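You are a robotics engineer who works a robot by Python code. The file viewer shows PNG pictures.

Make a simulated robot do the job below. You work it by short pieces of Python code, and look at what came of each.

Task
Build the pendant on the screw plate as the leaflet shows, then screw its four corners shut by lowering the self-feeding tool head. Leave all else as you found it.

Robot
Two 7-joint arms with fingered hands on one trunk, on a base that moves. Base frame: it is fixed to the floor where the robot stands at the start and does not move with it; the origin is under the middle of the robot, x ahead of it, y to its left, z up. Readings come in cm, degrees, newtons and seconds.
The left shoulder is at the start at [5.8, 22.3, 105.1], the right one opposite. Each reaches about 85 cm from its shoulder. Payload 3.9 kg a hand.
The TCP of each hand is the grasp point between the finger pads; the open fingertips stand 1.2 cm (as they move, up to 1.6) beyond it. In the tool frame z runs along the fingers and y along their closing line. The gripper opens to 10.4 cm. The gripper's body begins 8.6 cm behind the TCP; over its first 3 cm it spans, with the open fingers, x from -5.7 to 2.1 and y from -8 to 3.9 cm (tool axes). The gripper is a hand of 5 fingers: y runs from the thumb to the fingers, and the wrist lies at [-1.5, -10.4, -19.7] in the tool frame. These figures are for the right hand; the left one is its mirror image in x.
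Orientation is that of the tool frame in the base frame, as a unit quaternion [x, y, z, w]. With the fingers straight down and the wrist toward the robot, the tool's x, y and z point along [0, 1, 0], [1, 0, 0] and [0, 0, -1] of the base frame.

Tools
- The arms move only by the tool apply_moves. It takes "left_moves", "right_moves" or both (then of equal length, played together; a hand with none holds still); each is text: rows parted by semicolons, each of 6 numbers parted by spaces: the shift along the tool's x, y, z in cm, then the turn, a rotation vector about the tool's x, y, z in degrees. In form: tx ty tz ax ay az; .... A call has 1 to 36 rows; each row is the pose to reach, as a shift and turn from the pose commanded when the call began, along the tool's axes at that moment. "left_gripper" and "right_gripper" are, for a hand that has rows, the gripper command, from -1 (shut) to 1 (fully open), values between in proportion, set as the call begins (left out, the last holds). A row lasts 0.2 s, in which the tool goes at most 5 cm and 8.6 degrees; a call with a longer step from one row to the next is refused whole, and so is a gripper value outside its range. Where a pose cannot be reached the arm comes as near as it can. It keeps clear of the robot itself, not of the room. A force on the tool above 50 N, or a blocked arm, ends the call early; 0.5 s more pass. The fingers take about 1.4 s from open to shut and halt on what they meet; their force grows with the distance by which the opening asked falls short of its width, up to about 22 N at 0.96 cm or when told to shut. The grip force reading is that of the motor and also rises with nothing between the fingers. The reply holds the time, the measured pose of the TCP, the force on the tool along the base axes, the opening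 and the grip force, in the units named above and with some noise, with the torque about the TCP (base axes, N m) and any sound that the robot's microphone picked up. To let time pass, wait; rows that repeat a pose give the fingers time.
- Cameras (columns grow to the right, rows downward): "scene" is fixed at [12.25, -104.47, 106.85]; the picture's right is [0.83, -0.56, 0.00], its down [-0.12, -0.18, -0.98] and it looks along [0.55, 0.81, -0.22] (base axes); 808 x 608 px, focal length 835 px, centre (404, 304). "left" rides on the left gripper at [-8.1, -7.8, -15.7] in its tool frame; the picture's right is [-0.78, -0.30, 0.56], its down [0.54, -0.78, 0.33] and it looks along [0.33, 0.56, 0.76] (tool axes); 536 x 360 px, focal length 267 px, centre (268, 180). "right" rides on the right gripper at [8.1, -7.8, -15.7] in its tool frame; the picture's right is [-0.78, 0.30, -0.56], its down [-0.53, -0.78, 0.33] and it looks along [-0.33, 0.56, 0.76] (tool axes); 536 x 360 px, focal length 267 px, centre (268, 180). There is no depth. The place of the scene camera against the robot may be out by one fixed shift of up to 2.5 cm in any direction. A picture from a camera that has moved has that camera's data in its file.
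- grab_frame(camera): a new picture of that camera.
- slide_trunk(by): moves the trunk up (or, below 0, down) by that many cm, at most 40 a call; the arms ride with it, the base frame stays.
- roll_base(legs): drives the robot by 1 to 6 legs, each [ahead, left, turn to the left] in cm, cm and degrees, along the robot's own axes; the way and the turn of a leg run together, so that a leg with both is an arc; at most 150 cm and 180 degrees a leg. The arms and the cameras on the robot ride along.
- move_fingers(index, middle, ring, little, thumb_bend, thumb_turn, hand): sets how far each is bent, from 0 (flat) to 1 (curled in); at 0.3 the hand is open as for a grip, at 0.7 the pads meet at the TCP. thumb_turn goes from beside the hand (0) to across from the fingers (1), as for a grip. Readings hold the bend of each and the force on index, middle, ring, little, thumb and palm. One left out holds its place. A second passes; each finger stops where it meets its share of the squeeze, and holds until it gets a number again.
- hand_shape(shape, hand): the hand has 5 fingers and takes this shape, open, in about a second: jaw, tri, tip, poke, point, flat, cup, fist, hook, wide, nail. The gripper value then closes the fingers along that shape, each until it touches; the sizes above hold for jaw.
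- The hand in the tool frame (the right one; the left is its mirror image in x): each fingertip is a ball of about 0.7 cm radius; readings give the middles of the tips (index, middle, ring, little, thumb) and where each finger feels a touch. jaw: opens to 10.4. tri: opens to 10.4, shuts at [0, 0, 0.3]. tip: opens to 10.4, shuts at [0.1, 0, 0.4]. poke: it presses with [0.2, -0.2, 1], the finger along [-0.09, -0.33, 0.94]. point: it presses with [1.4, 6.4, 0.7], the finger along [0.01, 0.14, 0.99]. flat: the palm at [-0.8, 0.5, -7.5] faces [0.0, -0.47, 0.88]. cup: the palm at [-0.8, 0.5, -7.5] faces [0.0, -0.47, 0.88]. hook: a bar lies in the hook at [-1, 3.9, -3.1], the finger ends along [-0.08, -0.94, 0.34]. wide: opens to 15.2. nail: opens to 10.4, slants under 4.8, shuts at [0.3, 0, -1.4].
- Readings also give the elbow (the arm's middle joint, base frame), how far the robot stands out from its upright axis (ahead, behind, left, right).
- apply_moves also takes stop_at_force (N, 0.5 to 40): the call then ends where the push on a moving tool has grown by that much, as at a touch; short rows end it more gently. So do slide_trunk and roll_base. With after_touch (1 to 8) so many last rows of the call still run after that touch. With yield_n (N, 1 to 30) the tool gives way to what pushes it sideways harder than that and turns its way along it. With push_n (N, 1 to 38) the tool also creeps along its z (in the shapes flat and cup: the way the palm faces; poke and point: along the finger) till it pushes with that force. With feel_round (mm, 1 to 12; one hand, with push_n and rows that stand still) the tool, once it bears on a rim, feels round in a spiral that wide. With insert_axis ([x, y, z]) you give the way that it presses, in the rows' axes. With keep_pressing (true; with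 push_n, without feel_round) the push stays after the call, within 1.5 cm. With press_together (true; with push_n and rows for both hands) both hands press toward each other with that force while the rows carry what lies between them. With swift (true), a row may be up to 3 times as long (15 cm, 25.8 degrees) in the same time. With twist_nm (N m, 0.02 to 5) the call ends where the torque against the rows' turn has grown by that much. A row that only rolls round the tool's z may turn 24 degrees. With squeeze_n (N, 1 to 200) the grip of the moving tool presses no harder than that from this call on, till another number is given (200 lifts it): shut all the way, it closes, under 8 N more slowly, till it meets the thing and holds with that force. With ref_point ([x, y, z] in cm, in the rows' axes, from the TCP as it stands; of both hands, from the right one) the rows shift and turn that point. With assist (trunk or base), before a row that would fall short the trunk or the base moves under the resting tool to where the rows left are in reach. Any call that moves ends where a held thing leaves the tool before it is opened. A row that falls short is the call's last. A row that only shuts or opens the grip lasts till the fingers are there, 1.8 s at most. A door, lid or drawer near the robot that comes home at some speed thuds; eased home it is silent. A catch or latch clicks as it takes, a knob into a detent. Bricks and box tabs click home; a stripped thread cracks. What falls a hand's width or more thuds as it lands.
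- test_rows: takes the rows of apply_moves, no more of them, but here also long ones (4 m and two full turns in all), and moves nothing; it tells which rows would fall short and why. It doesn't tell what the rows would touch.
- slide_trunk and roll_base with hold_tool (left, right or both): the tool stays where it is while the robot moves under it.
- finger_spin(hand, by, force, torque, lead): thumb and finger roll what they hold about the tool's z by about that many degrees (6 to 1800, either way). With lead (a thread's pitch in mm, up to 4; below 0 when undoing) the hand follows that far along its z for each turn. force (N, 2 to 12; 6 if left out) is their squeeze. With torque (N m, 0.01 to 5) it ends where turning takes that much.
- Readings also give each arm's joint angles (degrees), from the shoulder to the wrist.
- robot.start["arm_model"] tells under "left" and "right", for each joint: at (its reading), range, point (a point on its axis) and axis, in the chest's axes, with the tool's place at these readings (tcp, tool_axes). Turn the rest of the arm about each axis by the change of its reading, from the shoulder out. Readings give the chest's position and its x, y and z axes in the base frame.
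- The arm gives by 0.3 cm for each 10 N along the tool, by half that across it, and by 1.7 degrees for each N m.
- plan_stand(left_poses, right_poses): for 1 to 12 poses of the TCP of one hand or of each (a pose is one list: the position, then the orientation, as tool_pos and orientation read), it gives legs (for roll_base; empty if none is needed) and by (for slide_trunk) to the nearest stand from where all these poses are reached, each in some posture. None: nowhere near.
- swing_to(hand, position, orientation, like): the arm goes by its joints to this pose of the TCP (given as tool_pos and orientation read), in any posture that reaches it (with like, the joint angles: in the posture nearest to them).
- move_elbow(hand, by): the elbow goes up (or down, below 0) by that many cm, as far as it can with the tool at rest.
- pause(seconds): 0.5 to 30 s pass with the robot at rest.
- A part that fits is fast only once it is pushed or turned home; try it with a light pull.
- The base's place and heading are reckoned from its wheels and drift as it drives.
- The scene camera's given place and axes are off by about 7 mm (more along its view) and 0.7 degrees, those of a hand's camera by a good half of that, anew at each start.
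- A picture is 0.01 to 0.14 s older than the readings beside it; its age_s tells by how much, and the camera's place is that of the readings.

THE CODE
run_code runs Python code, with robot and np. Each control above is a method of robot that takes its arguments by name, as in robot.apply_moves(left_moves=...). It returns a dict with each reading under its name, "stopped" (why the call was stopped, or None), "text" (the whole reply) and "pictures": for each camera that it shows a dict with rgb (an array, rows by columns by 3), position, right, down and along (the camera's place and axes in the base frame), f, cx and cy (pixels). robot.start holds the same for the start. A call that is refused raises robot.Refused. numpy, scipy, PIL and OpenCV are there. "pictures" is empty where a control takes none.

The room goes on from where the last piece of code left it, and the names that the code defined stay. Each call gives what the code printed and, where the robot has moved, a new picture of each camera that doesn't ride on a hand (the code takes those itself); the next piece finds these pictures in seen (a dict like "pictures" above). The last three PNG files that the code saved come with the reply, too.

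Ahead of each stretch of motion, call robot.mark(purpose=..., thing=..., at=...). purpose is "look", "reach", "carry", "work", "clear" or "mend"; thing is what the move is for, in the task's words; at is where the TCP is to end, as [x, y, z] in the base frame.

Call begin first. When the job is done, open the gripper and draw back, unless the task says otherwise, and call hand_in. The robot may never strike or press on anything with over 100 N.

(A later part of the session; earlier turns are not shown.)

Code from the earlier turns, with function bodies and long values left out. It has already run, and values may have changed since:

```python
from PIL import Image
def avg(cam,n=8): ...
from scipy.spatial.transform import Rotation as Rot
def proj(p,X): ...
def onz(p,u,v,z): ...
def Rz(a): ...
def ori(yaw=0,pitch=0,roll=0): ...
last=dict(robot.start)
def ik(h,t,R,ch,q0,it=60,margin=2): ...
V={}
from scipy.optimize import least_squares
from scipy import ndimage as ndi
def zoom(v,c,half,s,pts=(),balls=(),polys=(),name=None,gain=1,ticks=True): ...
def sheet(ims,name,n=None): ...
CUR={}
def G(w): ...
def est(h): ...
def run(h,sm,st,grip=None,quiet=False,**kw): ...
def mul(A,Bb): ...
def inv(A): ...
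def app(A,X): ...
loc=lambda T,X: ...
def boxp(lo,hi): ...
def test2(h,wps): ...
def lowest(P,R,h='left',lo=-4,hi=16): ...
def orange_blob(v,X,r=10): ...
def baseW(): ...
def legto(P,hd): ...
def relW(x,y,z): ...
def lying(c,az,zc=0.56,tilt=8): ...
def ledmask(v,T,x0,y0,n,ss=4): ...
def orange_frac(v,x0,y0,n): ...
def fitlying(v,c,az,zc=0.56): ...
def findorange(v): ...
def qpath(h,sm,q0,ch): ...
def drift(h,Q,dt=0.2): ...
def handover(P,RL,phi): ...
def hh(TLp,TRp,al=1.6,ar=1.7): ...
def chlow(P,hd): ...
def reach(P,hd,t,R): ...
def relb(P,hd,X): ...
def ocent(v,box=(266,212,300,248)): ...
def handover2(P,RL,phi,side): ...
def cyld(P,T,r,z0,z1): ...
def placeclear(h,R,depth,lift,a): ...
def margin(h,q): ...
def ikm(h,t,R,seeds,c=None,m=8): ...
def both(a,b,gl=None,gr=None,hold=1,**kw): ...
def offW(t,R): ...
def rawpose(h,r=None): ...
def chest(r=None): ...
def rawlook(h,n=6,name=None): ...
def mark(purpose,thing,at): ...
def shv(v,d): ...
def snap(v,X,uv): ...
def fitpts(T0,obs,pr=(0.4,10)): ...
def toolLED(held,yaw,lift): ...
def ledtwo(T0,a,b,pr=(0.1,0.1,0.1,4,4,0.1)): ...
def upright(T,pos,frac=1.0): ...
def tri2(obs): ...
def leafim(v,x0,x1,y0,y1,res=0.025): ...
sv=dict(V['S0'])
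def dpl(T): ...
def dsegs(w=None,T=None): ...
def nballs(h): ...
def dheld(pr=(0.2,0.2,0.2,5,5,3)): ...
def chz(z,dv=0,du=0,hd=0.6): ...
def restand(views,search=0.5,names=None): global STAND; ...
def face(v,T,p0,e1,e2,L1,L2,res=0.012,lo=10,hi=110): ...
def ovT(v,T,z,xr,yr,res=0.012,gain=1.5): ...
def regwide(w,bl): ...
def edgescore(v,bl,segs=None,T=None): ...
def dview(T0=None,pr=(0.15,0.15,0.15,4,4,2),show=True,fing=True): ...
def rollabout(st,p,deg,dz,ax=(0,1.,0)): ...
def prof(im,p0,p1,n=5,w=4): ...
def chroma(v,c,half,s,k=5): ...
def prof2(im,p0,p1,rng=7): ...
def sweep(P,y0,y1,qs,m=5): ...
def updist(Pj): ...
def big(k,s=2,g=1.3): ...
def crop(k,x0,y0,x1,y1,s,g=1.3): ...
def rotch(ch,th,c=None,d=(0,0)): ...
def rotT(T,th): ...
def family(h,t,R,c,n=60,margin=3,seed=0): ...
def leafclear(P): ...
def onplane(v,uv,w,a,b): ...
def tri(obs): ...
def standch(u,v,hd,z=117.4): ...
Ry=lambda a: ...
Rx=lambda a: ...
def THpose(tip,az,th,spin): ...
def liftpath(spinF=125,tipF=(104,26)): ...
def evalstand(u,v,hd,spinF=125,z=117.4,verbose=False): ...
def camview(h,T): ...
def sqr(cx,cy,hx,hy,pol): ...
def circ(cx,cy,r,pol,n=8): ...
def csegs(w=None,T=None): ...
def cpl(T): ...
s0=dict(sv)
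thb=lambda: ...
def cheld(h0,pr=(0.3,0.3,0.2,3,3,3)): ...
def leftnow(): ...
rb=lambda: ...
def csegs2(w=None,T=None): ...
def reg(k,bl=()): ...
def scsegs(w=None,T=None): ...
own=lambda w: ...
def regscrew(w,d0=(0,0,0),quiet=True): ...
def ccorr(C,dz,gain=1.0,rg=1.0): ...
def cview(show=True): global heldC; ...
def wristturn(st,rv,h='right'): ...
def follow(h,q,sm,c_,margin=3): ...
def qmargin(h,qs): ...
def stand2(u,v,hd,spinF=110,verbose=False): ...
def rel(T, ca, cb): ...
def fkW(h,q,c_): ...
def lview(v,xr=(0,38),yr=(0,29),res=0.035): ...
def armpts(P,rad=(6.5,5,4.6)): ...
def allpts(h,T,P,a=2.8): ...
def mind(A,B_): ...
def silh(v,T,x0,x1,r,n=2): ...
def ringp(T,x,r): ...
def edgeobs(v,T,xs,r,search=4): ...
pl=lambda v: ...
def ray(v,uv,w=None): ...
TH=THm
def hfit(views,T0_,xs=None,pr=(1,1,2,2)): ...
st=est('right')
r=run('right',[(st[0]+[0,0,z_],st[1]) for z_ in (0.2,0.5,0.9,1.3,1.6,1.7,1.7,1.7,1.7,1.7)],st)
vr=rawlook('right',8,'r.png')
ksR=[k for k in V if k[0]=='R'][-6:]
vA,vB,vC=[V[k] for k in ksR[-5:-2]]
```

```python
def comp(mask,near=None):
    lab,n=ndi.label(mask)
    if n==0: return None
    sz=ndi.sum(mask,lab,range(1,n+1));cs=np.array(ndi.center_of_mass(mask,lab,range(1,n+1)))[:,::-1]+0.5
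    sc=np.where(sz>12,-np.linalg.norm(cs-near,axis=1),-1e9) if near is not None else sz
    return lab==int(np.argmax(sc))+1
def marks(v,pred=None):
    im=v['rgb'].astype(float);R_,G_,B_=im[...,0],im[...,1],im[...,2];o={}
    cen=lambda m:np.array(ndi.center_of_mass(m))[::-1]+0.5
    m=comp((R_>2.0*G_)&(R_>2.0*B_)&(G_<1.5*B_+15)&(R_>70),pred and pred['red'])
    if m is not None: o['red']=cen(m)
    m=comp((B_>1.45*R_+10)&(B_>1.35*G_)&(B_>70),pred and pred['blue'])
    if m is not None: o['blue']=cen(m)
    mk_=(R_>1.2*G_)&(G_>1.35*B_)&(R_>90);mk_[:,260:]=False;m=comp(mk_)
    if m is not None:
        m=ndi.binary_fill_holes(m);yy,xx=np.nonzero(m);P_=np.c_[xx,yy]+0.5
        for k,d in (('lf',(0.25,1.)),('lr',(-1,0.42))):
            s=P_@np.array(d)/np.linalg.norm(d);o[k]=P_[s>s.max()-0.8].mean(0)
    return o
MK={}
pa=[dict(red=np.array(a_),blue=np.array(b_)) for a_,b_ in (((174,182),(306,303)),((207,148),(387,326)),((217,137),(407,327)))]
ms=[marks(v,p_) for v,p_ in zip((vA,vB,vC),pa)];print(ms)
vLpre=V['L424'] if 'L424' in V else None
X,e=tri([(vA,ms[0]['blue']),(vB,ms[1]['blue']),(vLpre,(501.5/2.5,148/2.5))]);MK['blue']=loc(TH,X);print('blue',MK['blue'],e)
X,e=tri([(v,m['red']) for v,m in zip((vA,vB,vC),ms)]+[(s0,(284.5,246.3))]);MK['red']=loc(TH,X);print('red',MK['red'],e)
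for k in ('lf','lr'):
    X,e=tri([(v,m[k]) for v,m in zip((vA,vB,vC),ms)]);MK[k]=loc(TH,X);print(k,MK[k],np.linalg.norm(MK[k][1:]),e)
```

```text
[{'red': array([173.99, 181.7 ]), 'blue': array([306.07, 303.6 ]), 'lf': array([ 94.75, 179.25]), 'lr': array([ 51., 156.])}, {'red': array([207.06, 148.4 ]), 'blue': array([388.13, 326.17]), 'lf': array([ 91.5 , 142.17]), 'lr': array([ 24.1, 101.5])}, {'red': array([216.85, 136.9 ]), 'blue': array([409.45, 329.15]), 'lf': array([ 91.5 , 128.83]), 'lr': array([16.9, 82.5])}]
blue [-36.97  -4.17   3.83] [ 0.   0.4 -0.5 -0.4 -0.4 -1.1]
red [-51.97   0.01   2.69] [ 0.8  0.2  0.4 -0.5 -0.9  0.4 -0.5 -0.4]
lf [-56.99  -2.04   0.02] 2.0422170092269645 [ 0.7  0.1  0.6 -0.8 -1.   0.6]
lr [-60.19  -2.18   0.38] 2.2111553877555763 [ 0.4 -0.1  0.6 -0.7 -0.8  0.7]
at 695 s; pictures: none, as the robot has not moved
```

```python
for k in MK:
    o,d=ray(vC,ms[2][k]);X=app(TH,MK[k]);MK[k]=loc(TH,o+d*((X-o)@d))
heldT0=mul(inv(vC['tool']),TH);print('axis pt in tool',app(heldT0,[-45.5,0,0]));heldT=heldT0
def tfit(v,h0,quiet=False):
    T0_=mul(v['tool'],h0);m=marks(v,{k:proj(v,app(T0_,MK[k])) for k in MK});ks_=[k for k in m if np.linalg.norm(m[k]-proj(v,app(T0_,MK[k])))<60]
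    g=loc(h0,[0,0,-1.6]);g[1:]=0
    mk=lambda d:mul(h0,mul((g+d[:3],Rot.from_rotvec(d[3:],degrees=True).as_matrix()),(-g,np.eye(3))))
    s=least_squares(lambda d:np.r_[np.ravel([(proj(v,app(mul(v['tool'],mk(d)),MK[k]))-m[k])/(0.5 if k in('red','blue') else 1.0) for k in ks_]),d/np.array([0.5,0.12,0.12,10,10,10])],np.zeros(6))
    h=mk(s.x);T=mul(v['tool'],h);rv=Rot.from_matrix(heldT0[1].T@h[1]).as_rotvec(degrees=True);gp=loc(h,[0,0,-1.6])
    az,th,sp=Rot.from_matrix(T[1]).as_euler('ZYX',degrees=True)
    if not quiet: print('tfit',ks_,np.round(s.fun[:-6],1),'| slip rot',np.round(rv,1),'grip pt',gp,'| az,th,spin',np.round([az,th,sp],1),'tip',T[0],'mount corner',app(T,MC))
    return h,T
MC=np.array([-14.2,-18.0,-2.1])
for nm,uv in (('mnt far',(170,40.5)),('mnt nearR',(170.5,55)),('mnt nearL',(149,68)),('mnt farL',(149.5,54))): print(nm,loc(TH,onz(V['L315'],*uv,84.5)))
print([loc(TH,tri([('L315',a_),('R335',b_)])[0]) for a_,b_ in (((170,40.5),(255.3,54)),((170.5,55),(237.2,44.5)),((187,69),(224,57.5)),((148,45),(264,34.5)),((148.3,68.5),(237.3,18)))])
print('nose',loc(TH,tri([('L1',(269.5,33.5)),('L315',(113.5,41.5)),('L53',(36.3,166.5)),('L35',(165.7,96)),('R335',(296,22))])[0]),tri([('L1',(269.5,33.5)),('L315',(113.5,41.5)),('L53',(36.3,166.5)),('L35',(165.7,96)),('R335',(296,22))]))
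heldT,Tn=tfit(V['R429'],heldT0);heldT,Tn=tfit(vr,heldT)
```

```text
axis pt in tool [ 0.08 -0.16 -1.4 ]
mnt far [-15.36 -17.37   1.81]
mnt nearR [-18.8  -17.33   1.81]
mnt nearL [-18.51 -12.63   1.81]
mnt farL [-15.22 -12.73   1.81]
[array([-15.29, -17.28,   1.83]), array([-18.95, -17.41,   1.91]), array([-19.15, -17.7 ,  -1.45]), array([-13.33, -12.68,   2.25]), array([-18.86, -12.62,   2.11])]
nose [-0.33 -0.14  0.1 ] (array([123.51,  27.39,  82.78]), array([ 0.4,  0.2, -0. , -0.2, -0.2,  0.3, -0.1,  0.1,  0.3,  0.3]))
tfit ['red', 'blue', 'lf', 'lr'] [-0.3  0.2  0.  -0.1  0.5  0.5 -0.1 -0.6] | slip rot [-1.1 -0.3 -0.5] grip pt [-45.42   0.16   0.16] | az,th,spin [-10.1  -0.   -1. ] tip [123.78  27.17  82.53] mount corner [106.65  11.9   80.75]
tfit ['red', 'blue', 'lf', 'lr'] [-0.1  0.6  0.2 -0.1 -0.5 -0.6  0.2 -0.2] | slip rot [0.1 2.9 0.1] grip pt [-45.51   0.05   0.16] | az,th,spin [-9.8  3.4  0.2] tip [123.78  27.45  81.76] mount corner [106.62  12.16  80.44]
at 695 s; pictures: none, as the robot has not moved
```

```python
CP=np.array([[0,0,0],[-12.5,-7.6,-2.65],[-12.5,-10,-2.65],[-13.3,-12.65,-2.3],[-13.3,-12.65,2.3],[-15.3,-17.5,-1.85],[-15.3,-17.5,1.85],[-35,2.5,-2.65],[-39.5,-7.5,-2.65]]);MC=CP[5]
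def surf(P): return np.where((P[:,1]<19.8)&(P[:,0]<106.8)&(P[:,0]>73),80.72,80.02)
GP=np.array([-45.5,0,0.])
def restpose(gxy,az,th,sp):
    R=Rz(az)@Ry(th)@Rx(sp);t=np.r_[gxy,0]-R@GP*[1,1,0];P=CP@R.T+t;h=P[:,2]-surf(P);h[0]-=0.3;t[2]-=h.min();return (t,R),h-h.min()
g0=app(Tn,GP)[:2];azn=-9.8;dirn=np.array([np.cos(np.radians(azn)),np.sin(np.radians(azn))])
TT=[3.4,10,15,20,25,30,35,40,45,50,55,60,64,68];SP=[0.2,0.5,5,10,16,23,31,39,50,63,76,86,90,90];AD=[0,0.5,0.8,1,1.2,1.4,1.6,2,2.5,3,3.5,4,4.5,5]
def liftT(th):
    return restpose(g0+dirn*np.interp(th,TT,AD),azn,th,np.interp(th,TT,SP))
q=np.array(last['right_joint angles']);ch=chest();PL=fkW('left',np.array(last['left_joint angles']),ch)
for th in np.arange(3.4,68.1,1.0):
    T,h=liftT(th);p,Q=mul(T,inv(heldT));q,e,P=ik('right',p,Q,ch,q)
    if round(th-3.4)%5==0: print(round(th),np.round(T[0],1),np.round(p,1),'h',np.round(h[[0,2,3,5]],1),np.round(q),round(e,2),np.round(P[3]),mind(allpts('left',PL[:2],PL[2]),allpts('right',(p,Q),P,2)),'rear',np.round(app(T,[-64,0,0])))
print(CUR['right'][0])
```

```text
3 [123.8  27.5  82. ] [79.  35.2 83.2] h [1.6 0.  0.4 0.2] [ 61.   4. -54.  57.  60. -62. -24.] 0.0 [ 62.  -1. 101.] 8.3 rear [61. 38. 86.]
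8 [123.8  27.5  80.9] [79.3 35.2 86.1] h [0.6 0.  0.4 0.4] [ 64.   3. -51.  54.  65. -66. -25.] 0.01 [ 63.   0. 103.] 8.2 rear [61. 38. 90.]
13 [123.3  27.5  80.3] [79.5 35.3 89.5] h [0.  0.  0.4 0.3] [ 65.   4. -47.  53.  70. -69. -26.] 0.01 [ 63.  -0. 104.] 8.6 rear [62. 38. 95.]
18 [122.5  27.7  80.4] [79.6 35.3 93.4] h [0.1 0.5 0.  0.4] [ 66.   5. -43.  55.  74. -70. -24.] 0.01 [ 64.  -1. 104.] 9.1 rear [ 63.  38. 101.]
23 [121.3  27.9  80.3] [79.7 35.5 97.1] h [0.  0.7 0.  0.1] [ 66.   6. -39.  57.  78. -70. -21.] 0.01 [ 64.  -2. 104.] 9.6 rear [ 63.  38. 106.]
28 [119.8  28.2  80.4] [ 79.9  35.6 100.9] h [0.1 1.  0.9 0. ] [ 65.   7. -35.  60.  81. -69. -18.] 0.01 [ 64.  -2. 104.] 10.1 rear [ 64.  38. 111.]
33 [118.   28.5  80.6] [ 80.1  35.8 104.6] h [0.3 1.6 1.2 0. ] [ 63.   8. -31.  65.  82. -66. -12.] 0.02 [ 64.  -3. 103.] 10.4 rear [ 65.  38. 116.]
38 [116.   28.8  80.5] [ 80.4  35.9 107.9] h [0.2 1.9 1.4 0. ] [ 61.   8. -28.  69.  83. -61.  -6.] 0.01 [ 63.  -4. 102.] 10.6 rear [ 67.  37. 120.]
43 [113.9  29.2  80.3] [ 80.9  36.  110.8] h [0.  2.3 1.6 0.7] [ 57.   8. -25.  75.  80. -53.   1.] 0.0 [ 62.  -4. 100.] 10.6 rear [ 68.  37. 124.]
48 [111.6  29.6  80.3] [ 81.6  36.  113.8] h [0.  3.1 2.3 1.2] [ 53.   7. -23.  83.  71. -43.  13.] 0.0 [61. -4. 98.] 10.3 rear [ 70.  37. 128.]
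53 [109.   30.   80.3] [ 82.3  36.  116.5] h [0.  4.2 3.4 2.3] [ 48.   2. -20.  90.  53. -36.  29.] 0.0 [59. -2. 96.] 8.8 rear [ 71.  37. 132.]
58 [106.3  30.5  80.3] [ 83.   36.  118.9] h [0.  5.6 4.9 4.1] [ 44.  -8. -13.  94.  32. -35.  41.] 0.0 [55.  3. 94.] 5.2 rear [ 73.  36. 135.]
63 [103.5  31.   80.3] [ 83.7  35.8 120.9] h [0.  7.  6.5 6.1] [ 43. -17.  -8.  95.  18. -38.  46.] 0.0 [53.  7. 95.] 1.8 rear [ 75.  36. 138.]
[79.03 35.24 83.  ]
at 695 s; pictures: none, as the robot has not moved
```

```python
def ease(n,ramp=3):
    w=np.minimum(np.minimum(np.arange(1,n+1),np.arange(n,0,-1))/ramp,1);return np.cumsum(w)/w.sum()
def liftrun(th0,th1,n,fn=None,**kw):
    fn=fn or (lambda th:liftT(th)[0]);st=est('right');H0=mul(fn(th0),inv(heldT));sm=[]
    dp=st[0]-H0[0];dr=Rot.from_matrix(st[1]@H0[1].T).as_rotvec();off=st[0]-CUR['right'][0]
    print('start mismatch',dp-off,np.degrees(dr))
    for s in ease(n):
        p,Q=mul(fn(th0+(th1-th0)*s),inv(heldT));sm.append((p+off+(dp-off)*(1-s),Rot.from_rotvec(dr*(1-s)).as_matrix()@Q))
    return run('right',sm+[sm[-1]]*3,st,**kw)
def tcheck(name='r.png'):
    global heldT
    print(last['right_fingertips']);vr=rawlook('right',8,name);heldT,T=tfit(vr,heldT);return vr,T
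r=liftrun(3.4,28,18);vr,Tn=tcheck();vl=rawlook('left',8,'l.png')
```

```text
start mismatch [ 0.   -0.   -0.22] [-0.02 -0.05  0.02]
right t=699.3 [ 80.    35.55 100.29] ypr [70.55 17.65 25.78] F [  3.06  -2.64 -23.  ] T [0.1  0.11 0.08] w 2.02 g 21.7 ff [10.7, 5.7, 3.0, 1.8, 25.4, 0.1] q [64.6, 7.1, -34.9, 61.7, 78.8, -69.3, -16.8] elb [ 63.54  -1.96 103.88]
  >> right_mean force [2.95, -1.87, -23.05]
  >> right_touch [[0.46, 1.66, -0.34], [-1.09, 1.31, 0.14], [-2.69, 1.6, -0.21], [-4.37, 1.84, -1.03], [-0.22, -1.85, -0.76]]
[[0.43, 1.68, 0.34], [-1.12, 1.69, 0.35], [-2.75, 2.07, 0.18], [-4.42, 2.44, -1.23], [-0.11, -1.83, 0.29]]
tfit ['red', 'blue', 'lf', 'lr'] [ 0.1  0.5  0.  -0.2 -0.8 -0.9  0.5  0.3] | slip rot [1.7 3.8 1.1] grip pt [-45.76   0.13   0.08] | az,th,spin [-8.9 27.9 22.3] tip [120.63  28.37  80.18] mount corner [101.    15.77  79.96]
at 700 s; pictures: scene, r.png, l.png
```

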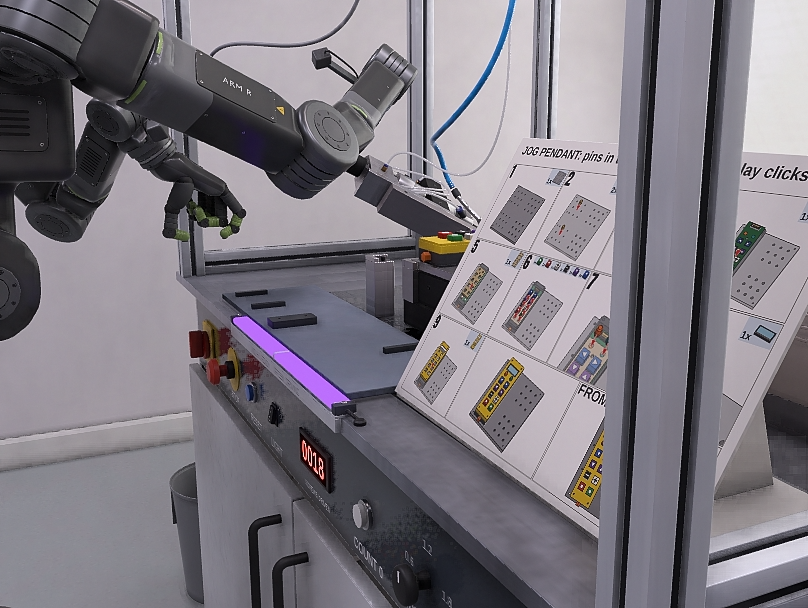

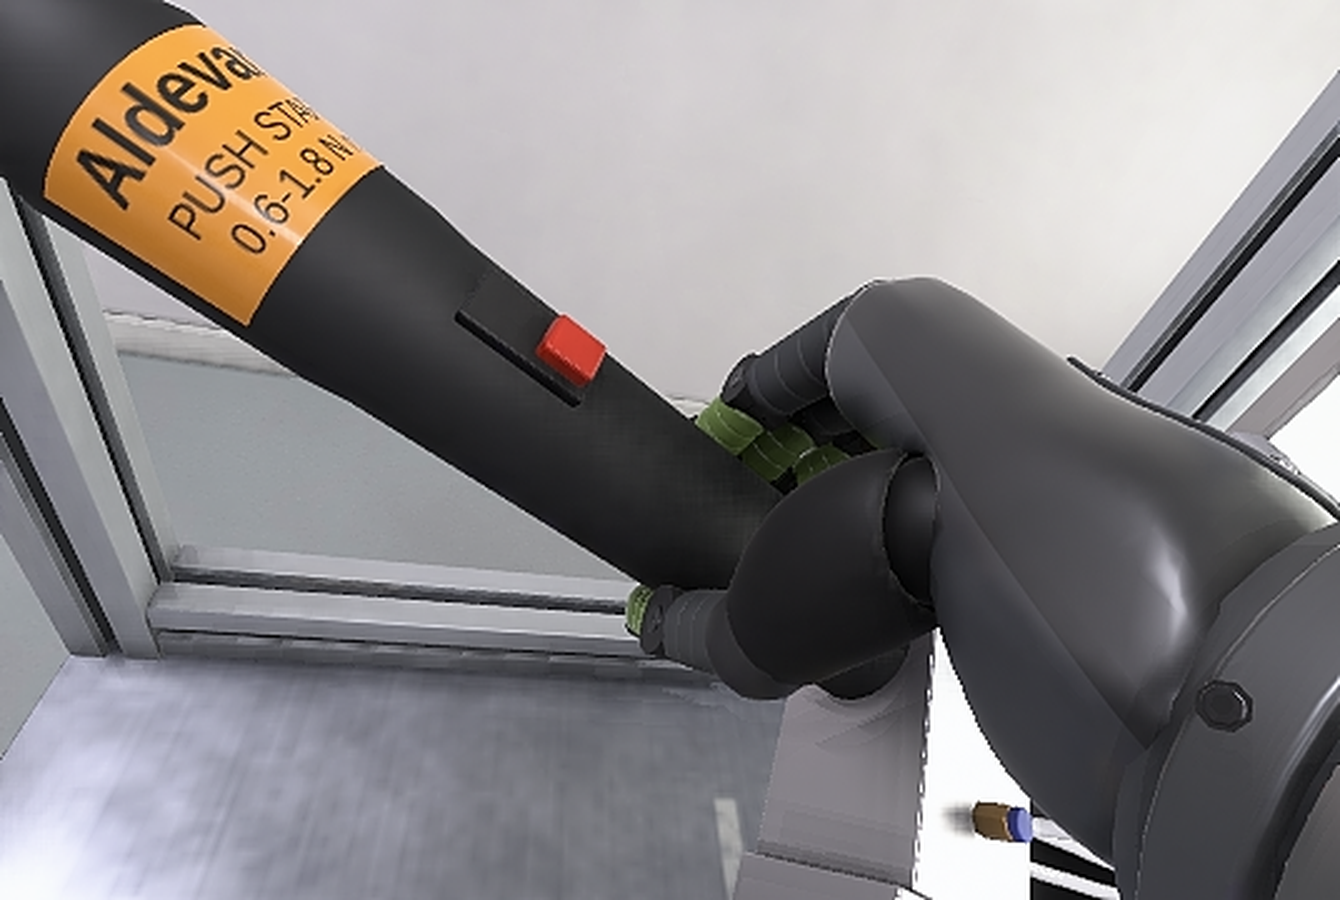

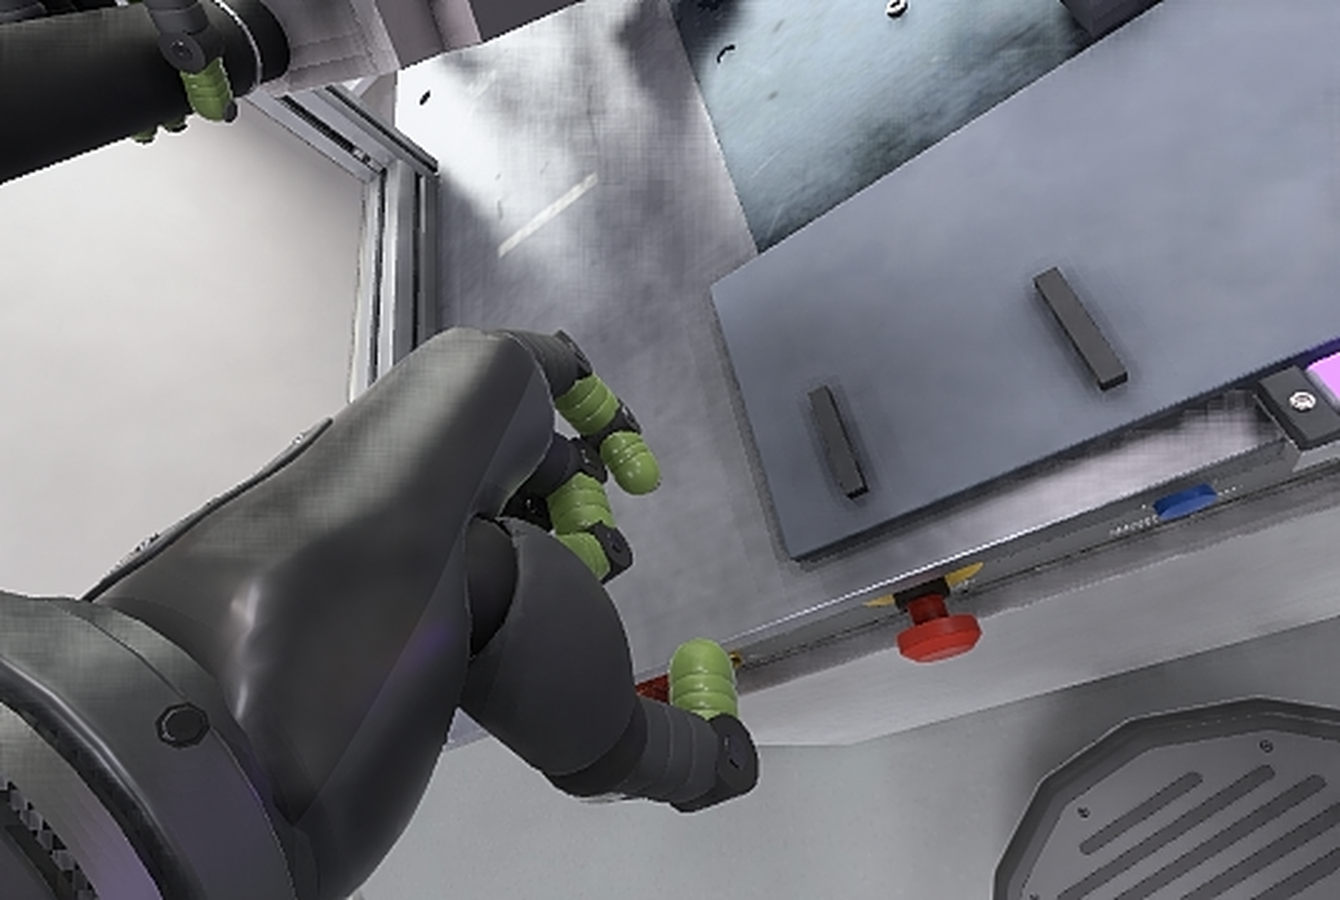

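```python
r=liftrun(28,50,18);vr,Tn=tcheck();vl=rawlook('left',8,'l.png')
```

```text
start mismatch [ 0.59 -0.32 -0.27] [ 1.93 -0.14  0.14]
right t=704.3 [ 81.18  36.42 115.06] ypr [25.47 33.82 64.65] F [  2.28  -0.34 -22.  ] T [ 0.47 -0.02  0.09] w 2.03 g 22.2 ff [7.9, 0.1, 1.4, 2.5, 24.3, 0.1] q [55.0, 12.1, -30.9, 86.4, 67.2, -35.4, 26.2] elb [61.66 -6.04 99.02]
  >> right_mean force [1.59, -1.14, -22.53]
  >> right_touch [[0.55, 1.98, -1.99], None, [-2.77, 1.37, -0.88], [-4.66, 2.15, -1.69], [-0.55, -1.9, -1.98]]
[[0.47, 0.93, 0.07], [-1.04, 0.86, 0.14], [-2.75, 1.27, -0.02], [-4.38, 2.48, -1.21], [-0.77, -1.38, -0.04]]
tfit [] [] | slip rot [1.7 3.8 1.1] grip pt [-45.76   0.13   0.08] | az,th,spin [-9.3 49.9 63.6] tip [110.62  30.11  80.6 ] mount corner [87.45 27.69 81.67]
at 704 s; pictures: scene, r.png, l.png
```

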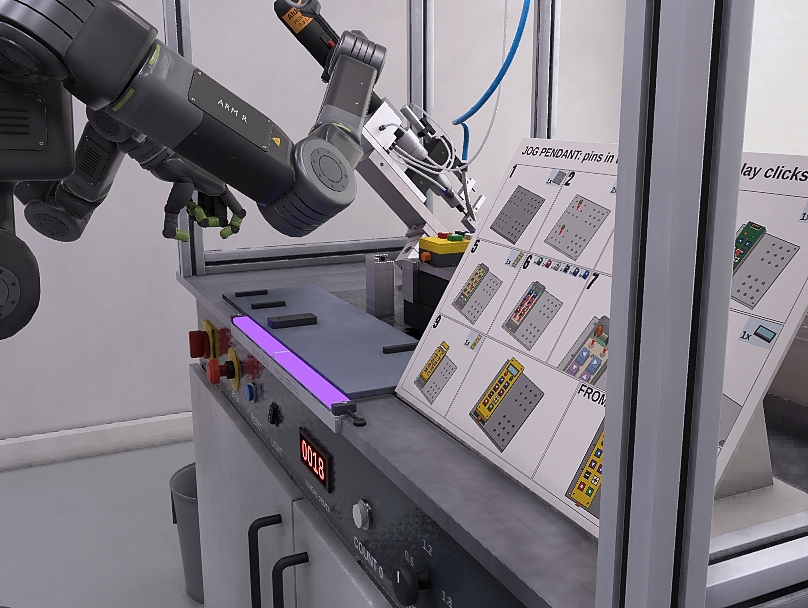

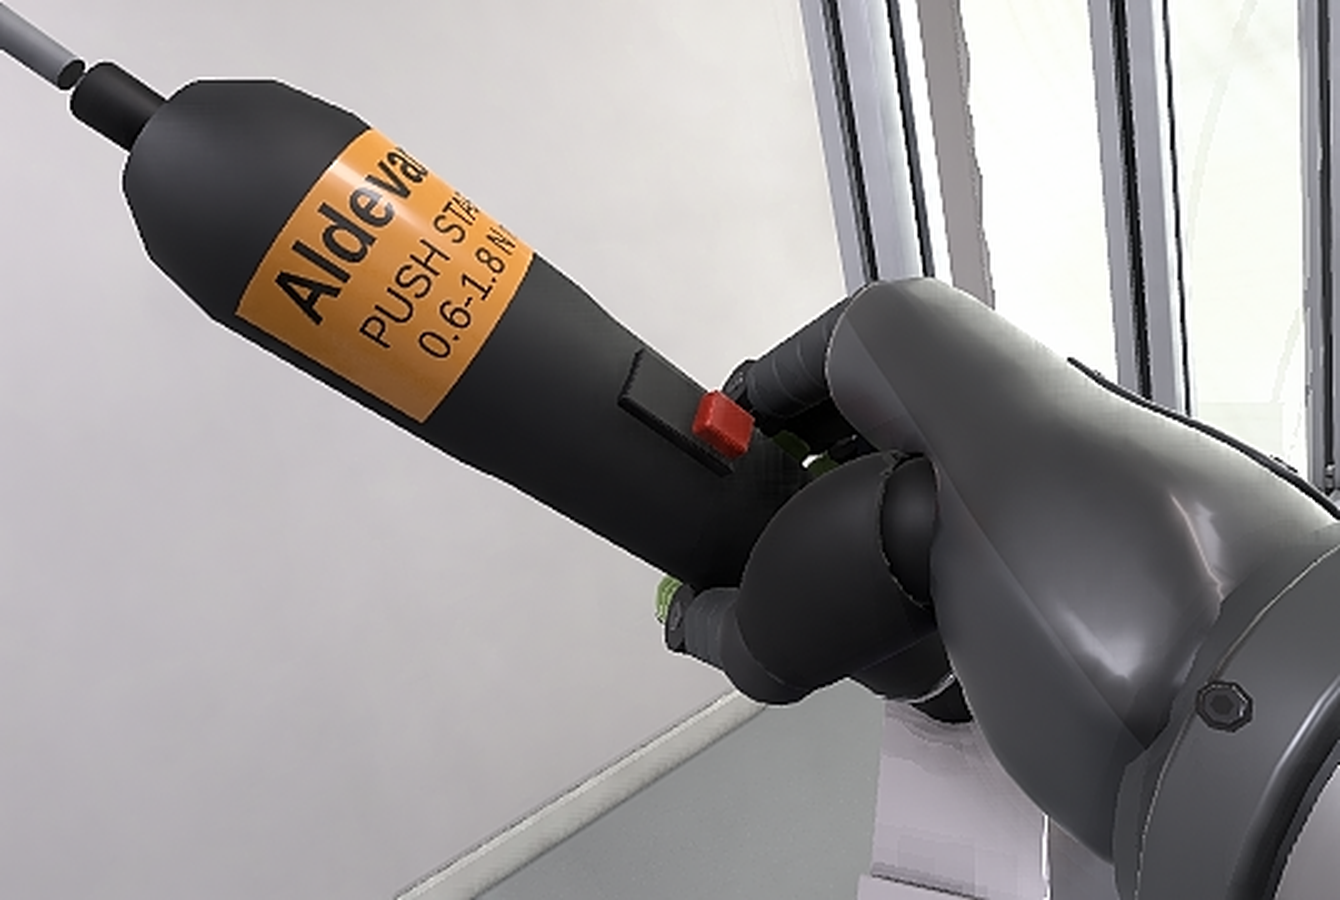

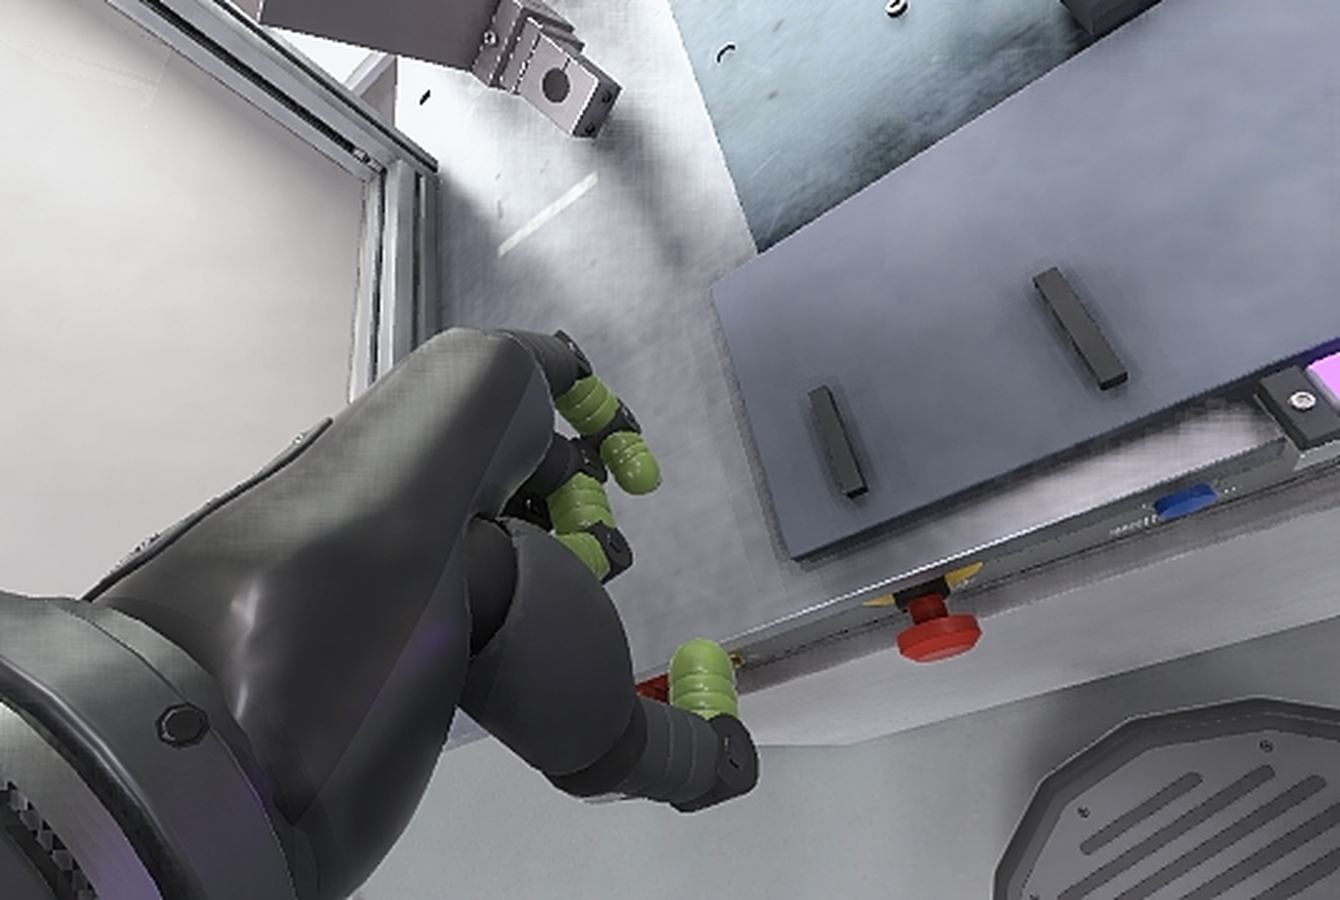

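```python
m=marks(vr,dict(red=np.array([289,170]),blue=np.array([450,340])));print(m)
Image.fromarray(crop(vl,170,0,270,70,12)).save('z.png')
h1=mul((np.array([-3.5,0,-1.2]),np.eye(3)),heldT);T1=mul(vr['tool'],h1)
obs=[(vr,MK['red'],m['red']),(vr,MK['lf'],m['lf']),(vr,MK['lr'],m['lr'])]
def posefit(T0_,obs,extra=None,pr=(3,10),sig=0.7):
    mk=lambda d:mul(T0_,mul((np.array([-35,0,0])+d[:3],Rot.from_rotvec(d[3:],degrees=True).as_matrix()),(np.array([35.,0,0]),np.eye(3))))
    def res(d):
        T=mk(d);return np.r_[np.ravel([proj(w,app(T,X))-o for w,X,o in obs])/sig,extra(T) if extra else [],d/np.repeat(pr,3)]
    s=least_squares(res,np.zeros(6));print('res',np.round(s.fun[:-6],1));return mk(s.x)
def tinfo(T,tool=None):
    tool=tool or CUR['right'];h=mul(inv(tool),T);x=loc(h,[0,0,-3])[0]
    print('az,th,spin',np.round(Rot.from_matrix(T[1]).as_euler('ZYX',degrees=True),1),'tip',T[0],'corner z',np.round(app(T,CP[5:7])[:,2],2),app(T,CP[5]),'grip x',round(x,2),'axis in tool',app(h,[x,0,0]),'rot',np.round(Rot.from_matrix(heldT0[1].T@h[1]).as_rotvec(degrees=True),1));return h
T2=posefit(T1,obs,lambda T:[(T[0][2]-80.3)/0.2]);tinfo(T2)
def mountpl(T): return [app(T,p) for p in boxp([-19,-17.5,-1.85],[-15.3,-12.7,1.85])]
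zoom(vl,(220,35),50,9,polys=mountpl(T2),name='z2.png');None
```

```text
{'red': array([289.58, 168.46]), 'lf': array([168.5 , 167.17]), 'lr': array([ 95.75, 125.  ])}
res [ 0.3  0.  -0.9  0.3  0.5 -0.3  0.3]
az,th,spin [-1.  46.7 64.1] tip [115.38  33.56  80.36] corner z [80.14 81.25] [92.74 27.97 80.14] grip x -49.06 axis in tool [ 0.08  0.02 -2.42] rot [-3.9  7.2  6.6]
at 704 s; pictures: z.png, z2.png
```

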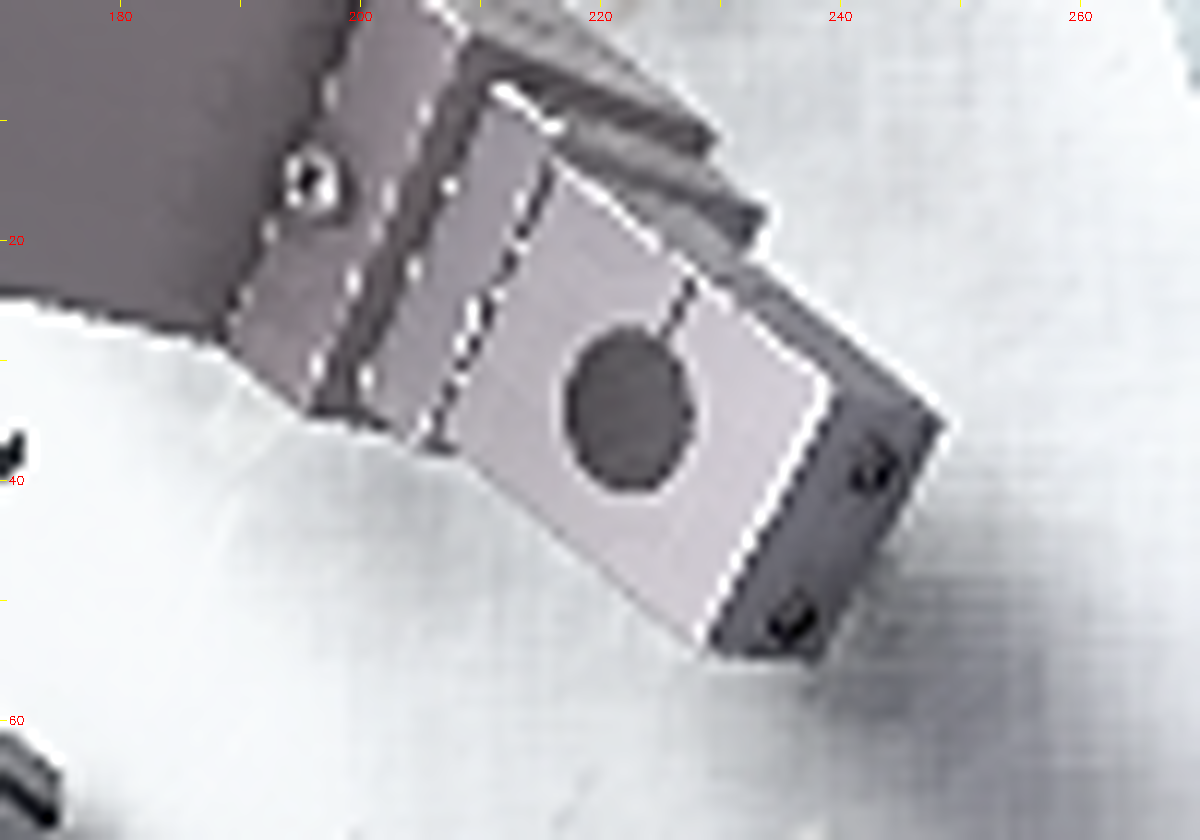

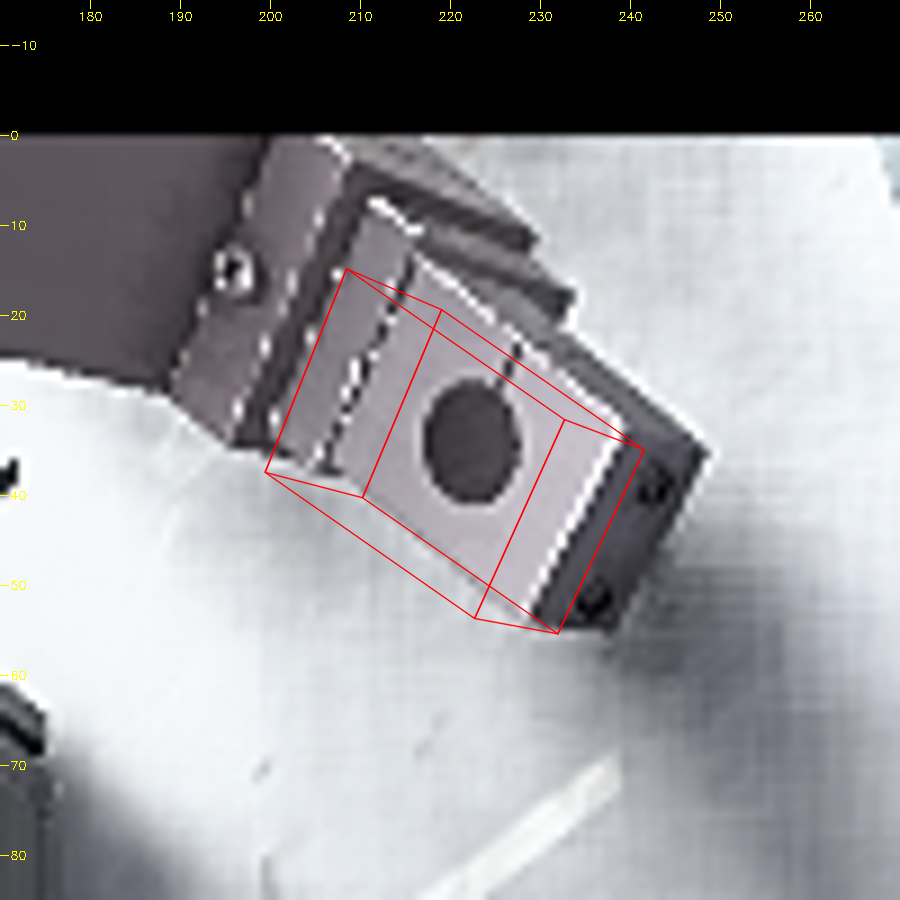

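```python
mo=[(vl,np.array(X),np.array(uv)) for X,uv in (([-19,-12.7,1.85],(216,13)),([-19,-12.7,-1.85],(206,37.5)),([-19,-17.5,1.85],(239,32)),([-19,-17.5,-1.85],(229,54.5)),([-15.3,-17.5,1.85],(248.7,35.5)),([-15.3,-17.5,-1.85],(238.5,55)))]
T2=posefit(T2,obs+mo,lambda T:[(T[0][2]-80.3)/1.0]);heldT=tinfo(T2)
sv['rgb']=avg('scene',8)['rgb']
def toolpl(T): return mountpl(T)+[app(T,p) for p in boxp([-39.5,-6,-2.65],[-34.5,2.5,2.65])]+[app(T,p) for p in boxp([-36,-10,-2.65],[-12.5,-7.6,2.65])]+[app(T,[[0,0,0],[-62.5,0,0]])]
zoom(sv,(385,140),140,4,polys=toolpl(T2),name='z.png');None
```

```text
res [ 0.5  2.4 -2.  -0.5  1.3 -0.9 -0.6  1.1 -0.3 -1.5  0.4 -0.1 -0.7 -0.7  0.2 -0.8 -0.1  0.6 -0.5]
az,th,spin [-5.  47.5 63.4] tip [114.71  30.96  79.79] corner z [79.95 81.06] [91.77 26.79 79.95] grip x -49.1 axis in tool [ 0.03 -0.13 -2.61] rot [-1.6  5.2  4.6]
at 704 s; pictures: z.png
```

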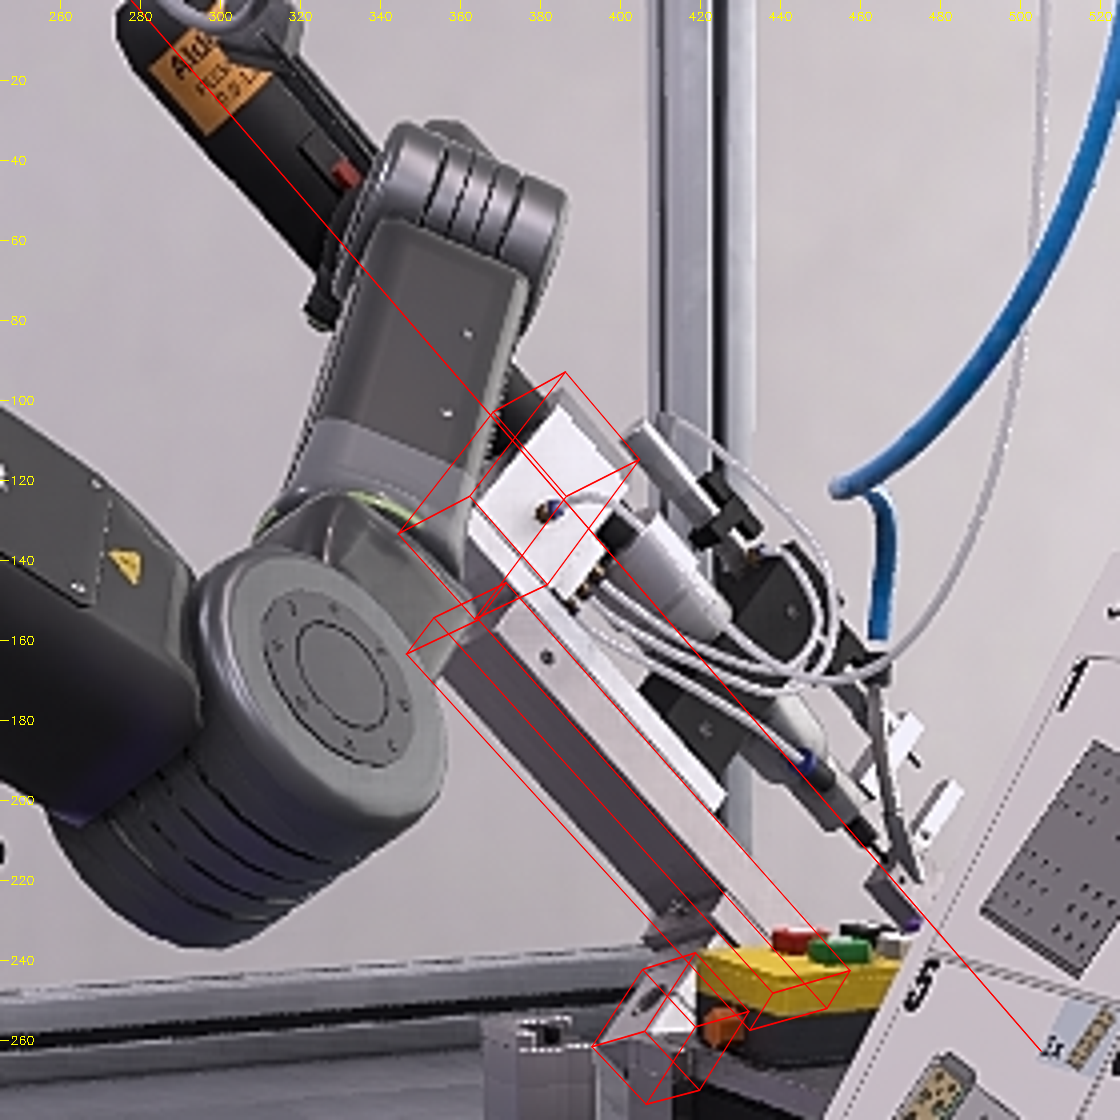

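```python
mark('mend','tool head',mul(T2,(np.array([-46,0,-5.3]),ori(90)))[0])
st=est('right');d=T2[1][:,0]*0.25
r=run('right',[(st[0]+d*k/3,st[1]) for k in (1,2,3,3,3,3)],st,-1,squeeze_n=4);print(last['right_fingertips'],last['right_bend'])
vr=rawlook('right',8,'r.png');vl=rawlook('left',8);Image.fromarray(crop(vl,170,0,270,70,9)).save('z.png')
print(marks(vr,dict(red=np.array([289,170]),blue=np.array([450,340]))))
```

```text
right t=706.1 [ 81.14  36.53 115.87] ypr [25.15 34.43 64.44] F [-2.57  3.33 -4.5 ] T [ 0.15 -0.05  0.05] w 2.21 g 4.3 ff [0.0, 0.0, 2.3, 0.4, 5.0, 0.0] q [55.6, 11.8, -30.9, 86.1, 66.6, -35.3, 26.6] elb [61.62 -5.76 99.56]
  >> right_mean force [-1.71, 3.14, -5.7]
  >> right_touch [None, None, [-2.76, 1.3, -0.63], [-4.13, 2.12, -1.32], [-0.08, -2.04, -1.78]]
[[0.62, 1.44, 0.28], [-1.12, 1.43, 0.43], [-2.72, 1.39, 0.12], [-4.21, 2.45, -1.21], [-0.14, -1.78, 0.17]] [0.65, 0.64, 0.65, 0.58, 0.6, 1.0]
{'red': array([294.43, 179.2 ]), 'lf': array([178.5, 178.3]), 'lr': array([110.75, 139.  ])}
at 706 s; pictures: scene, r.png, z.png
```

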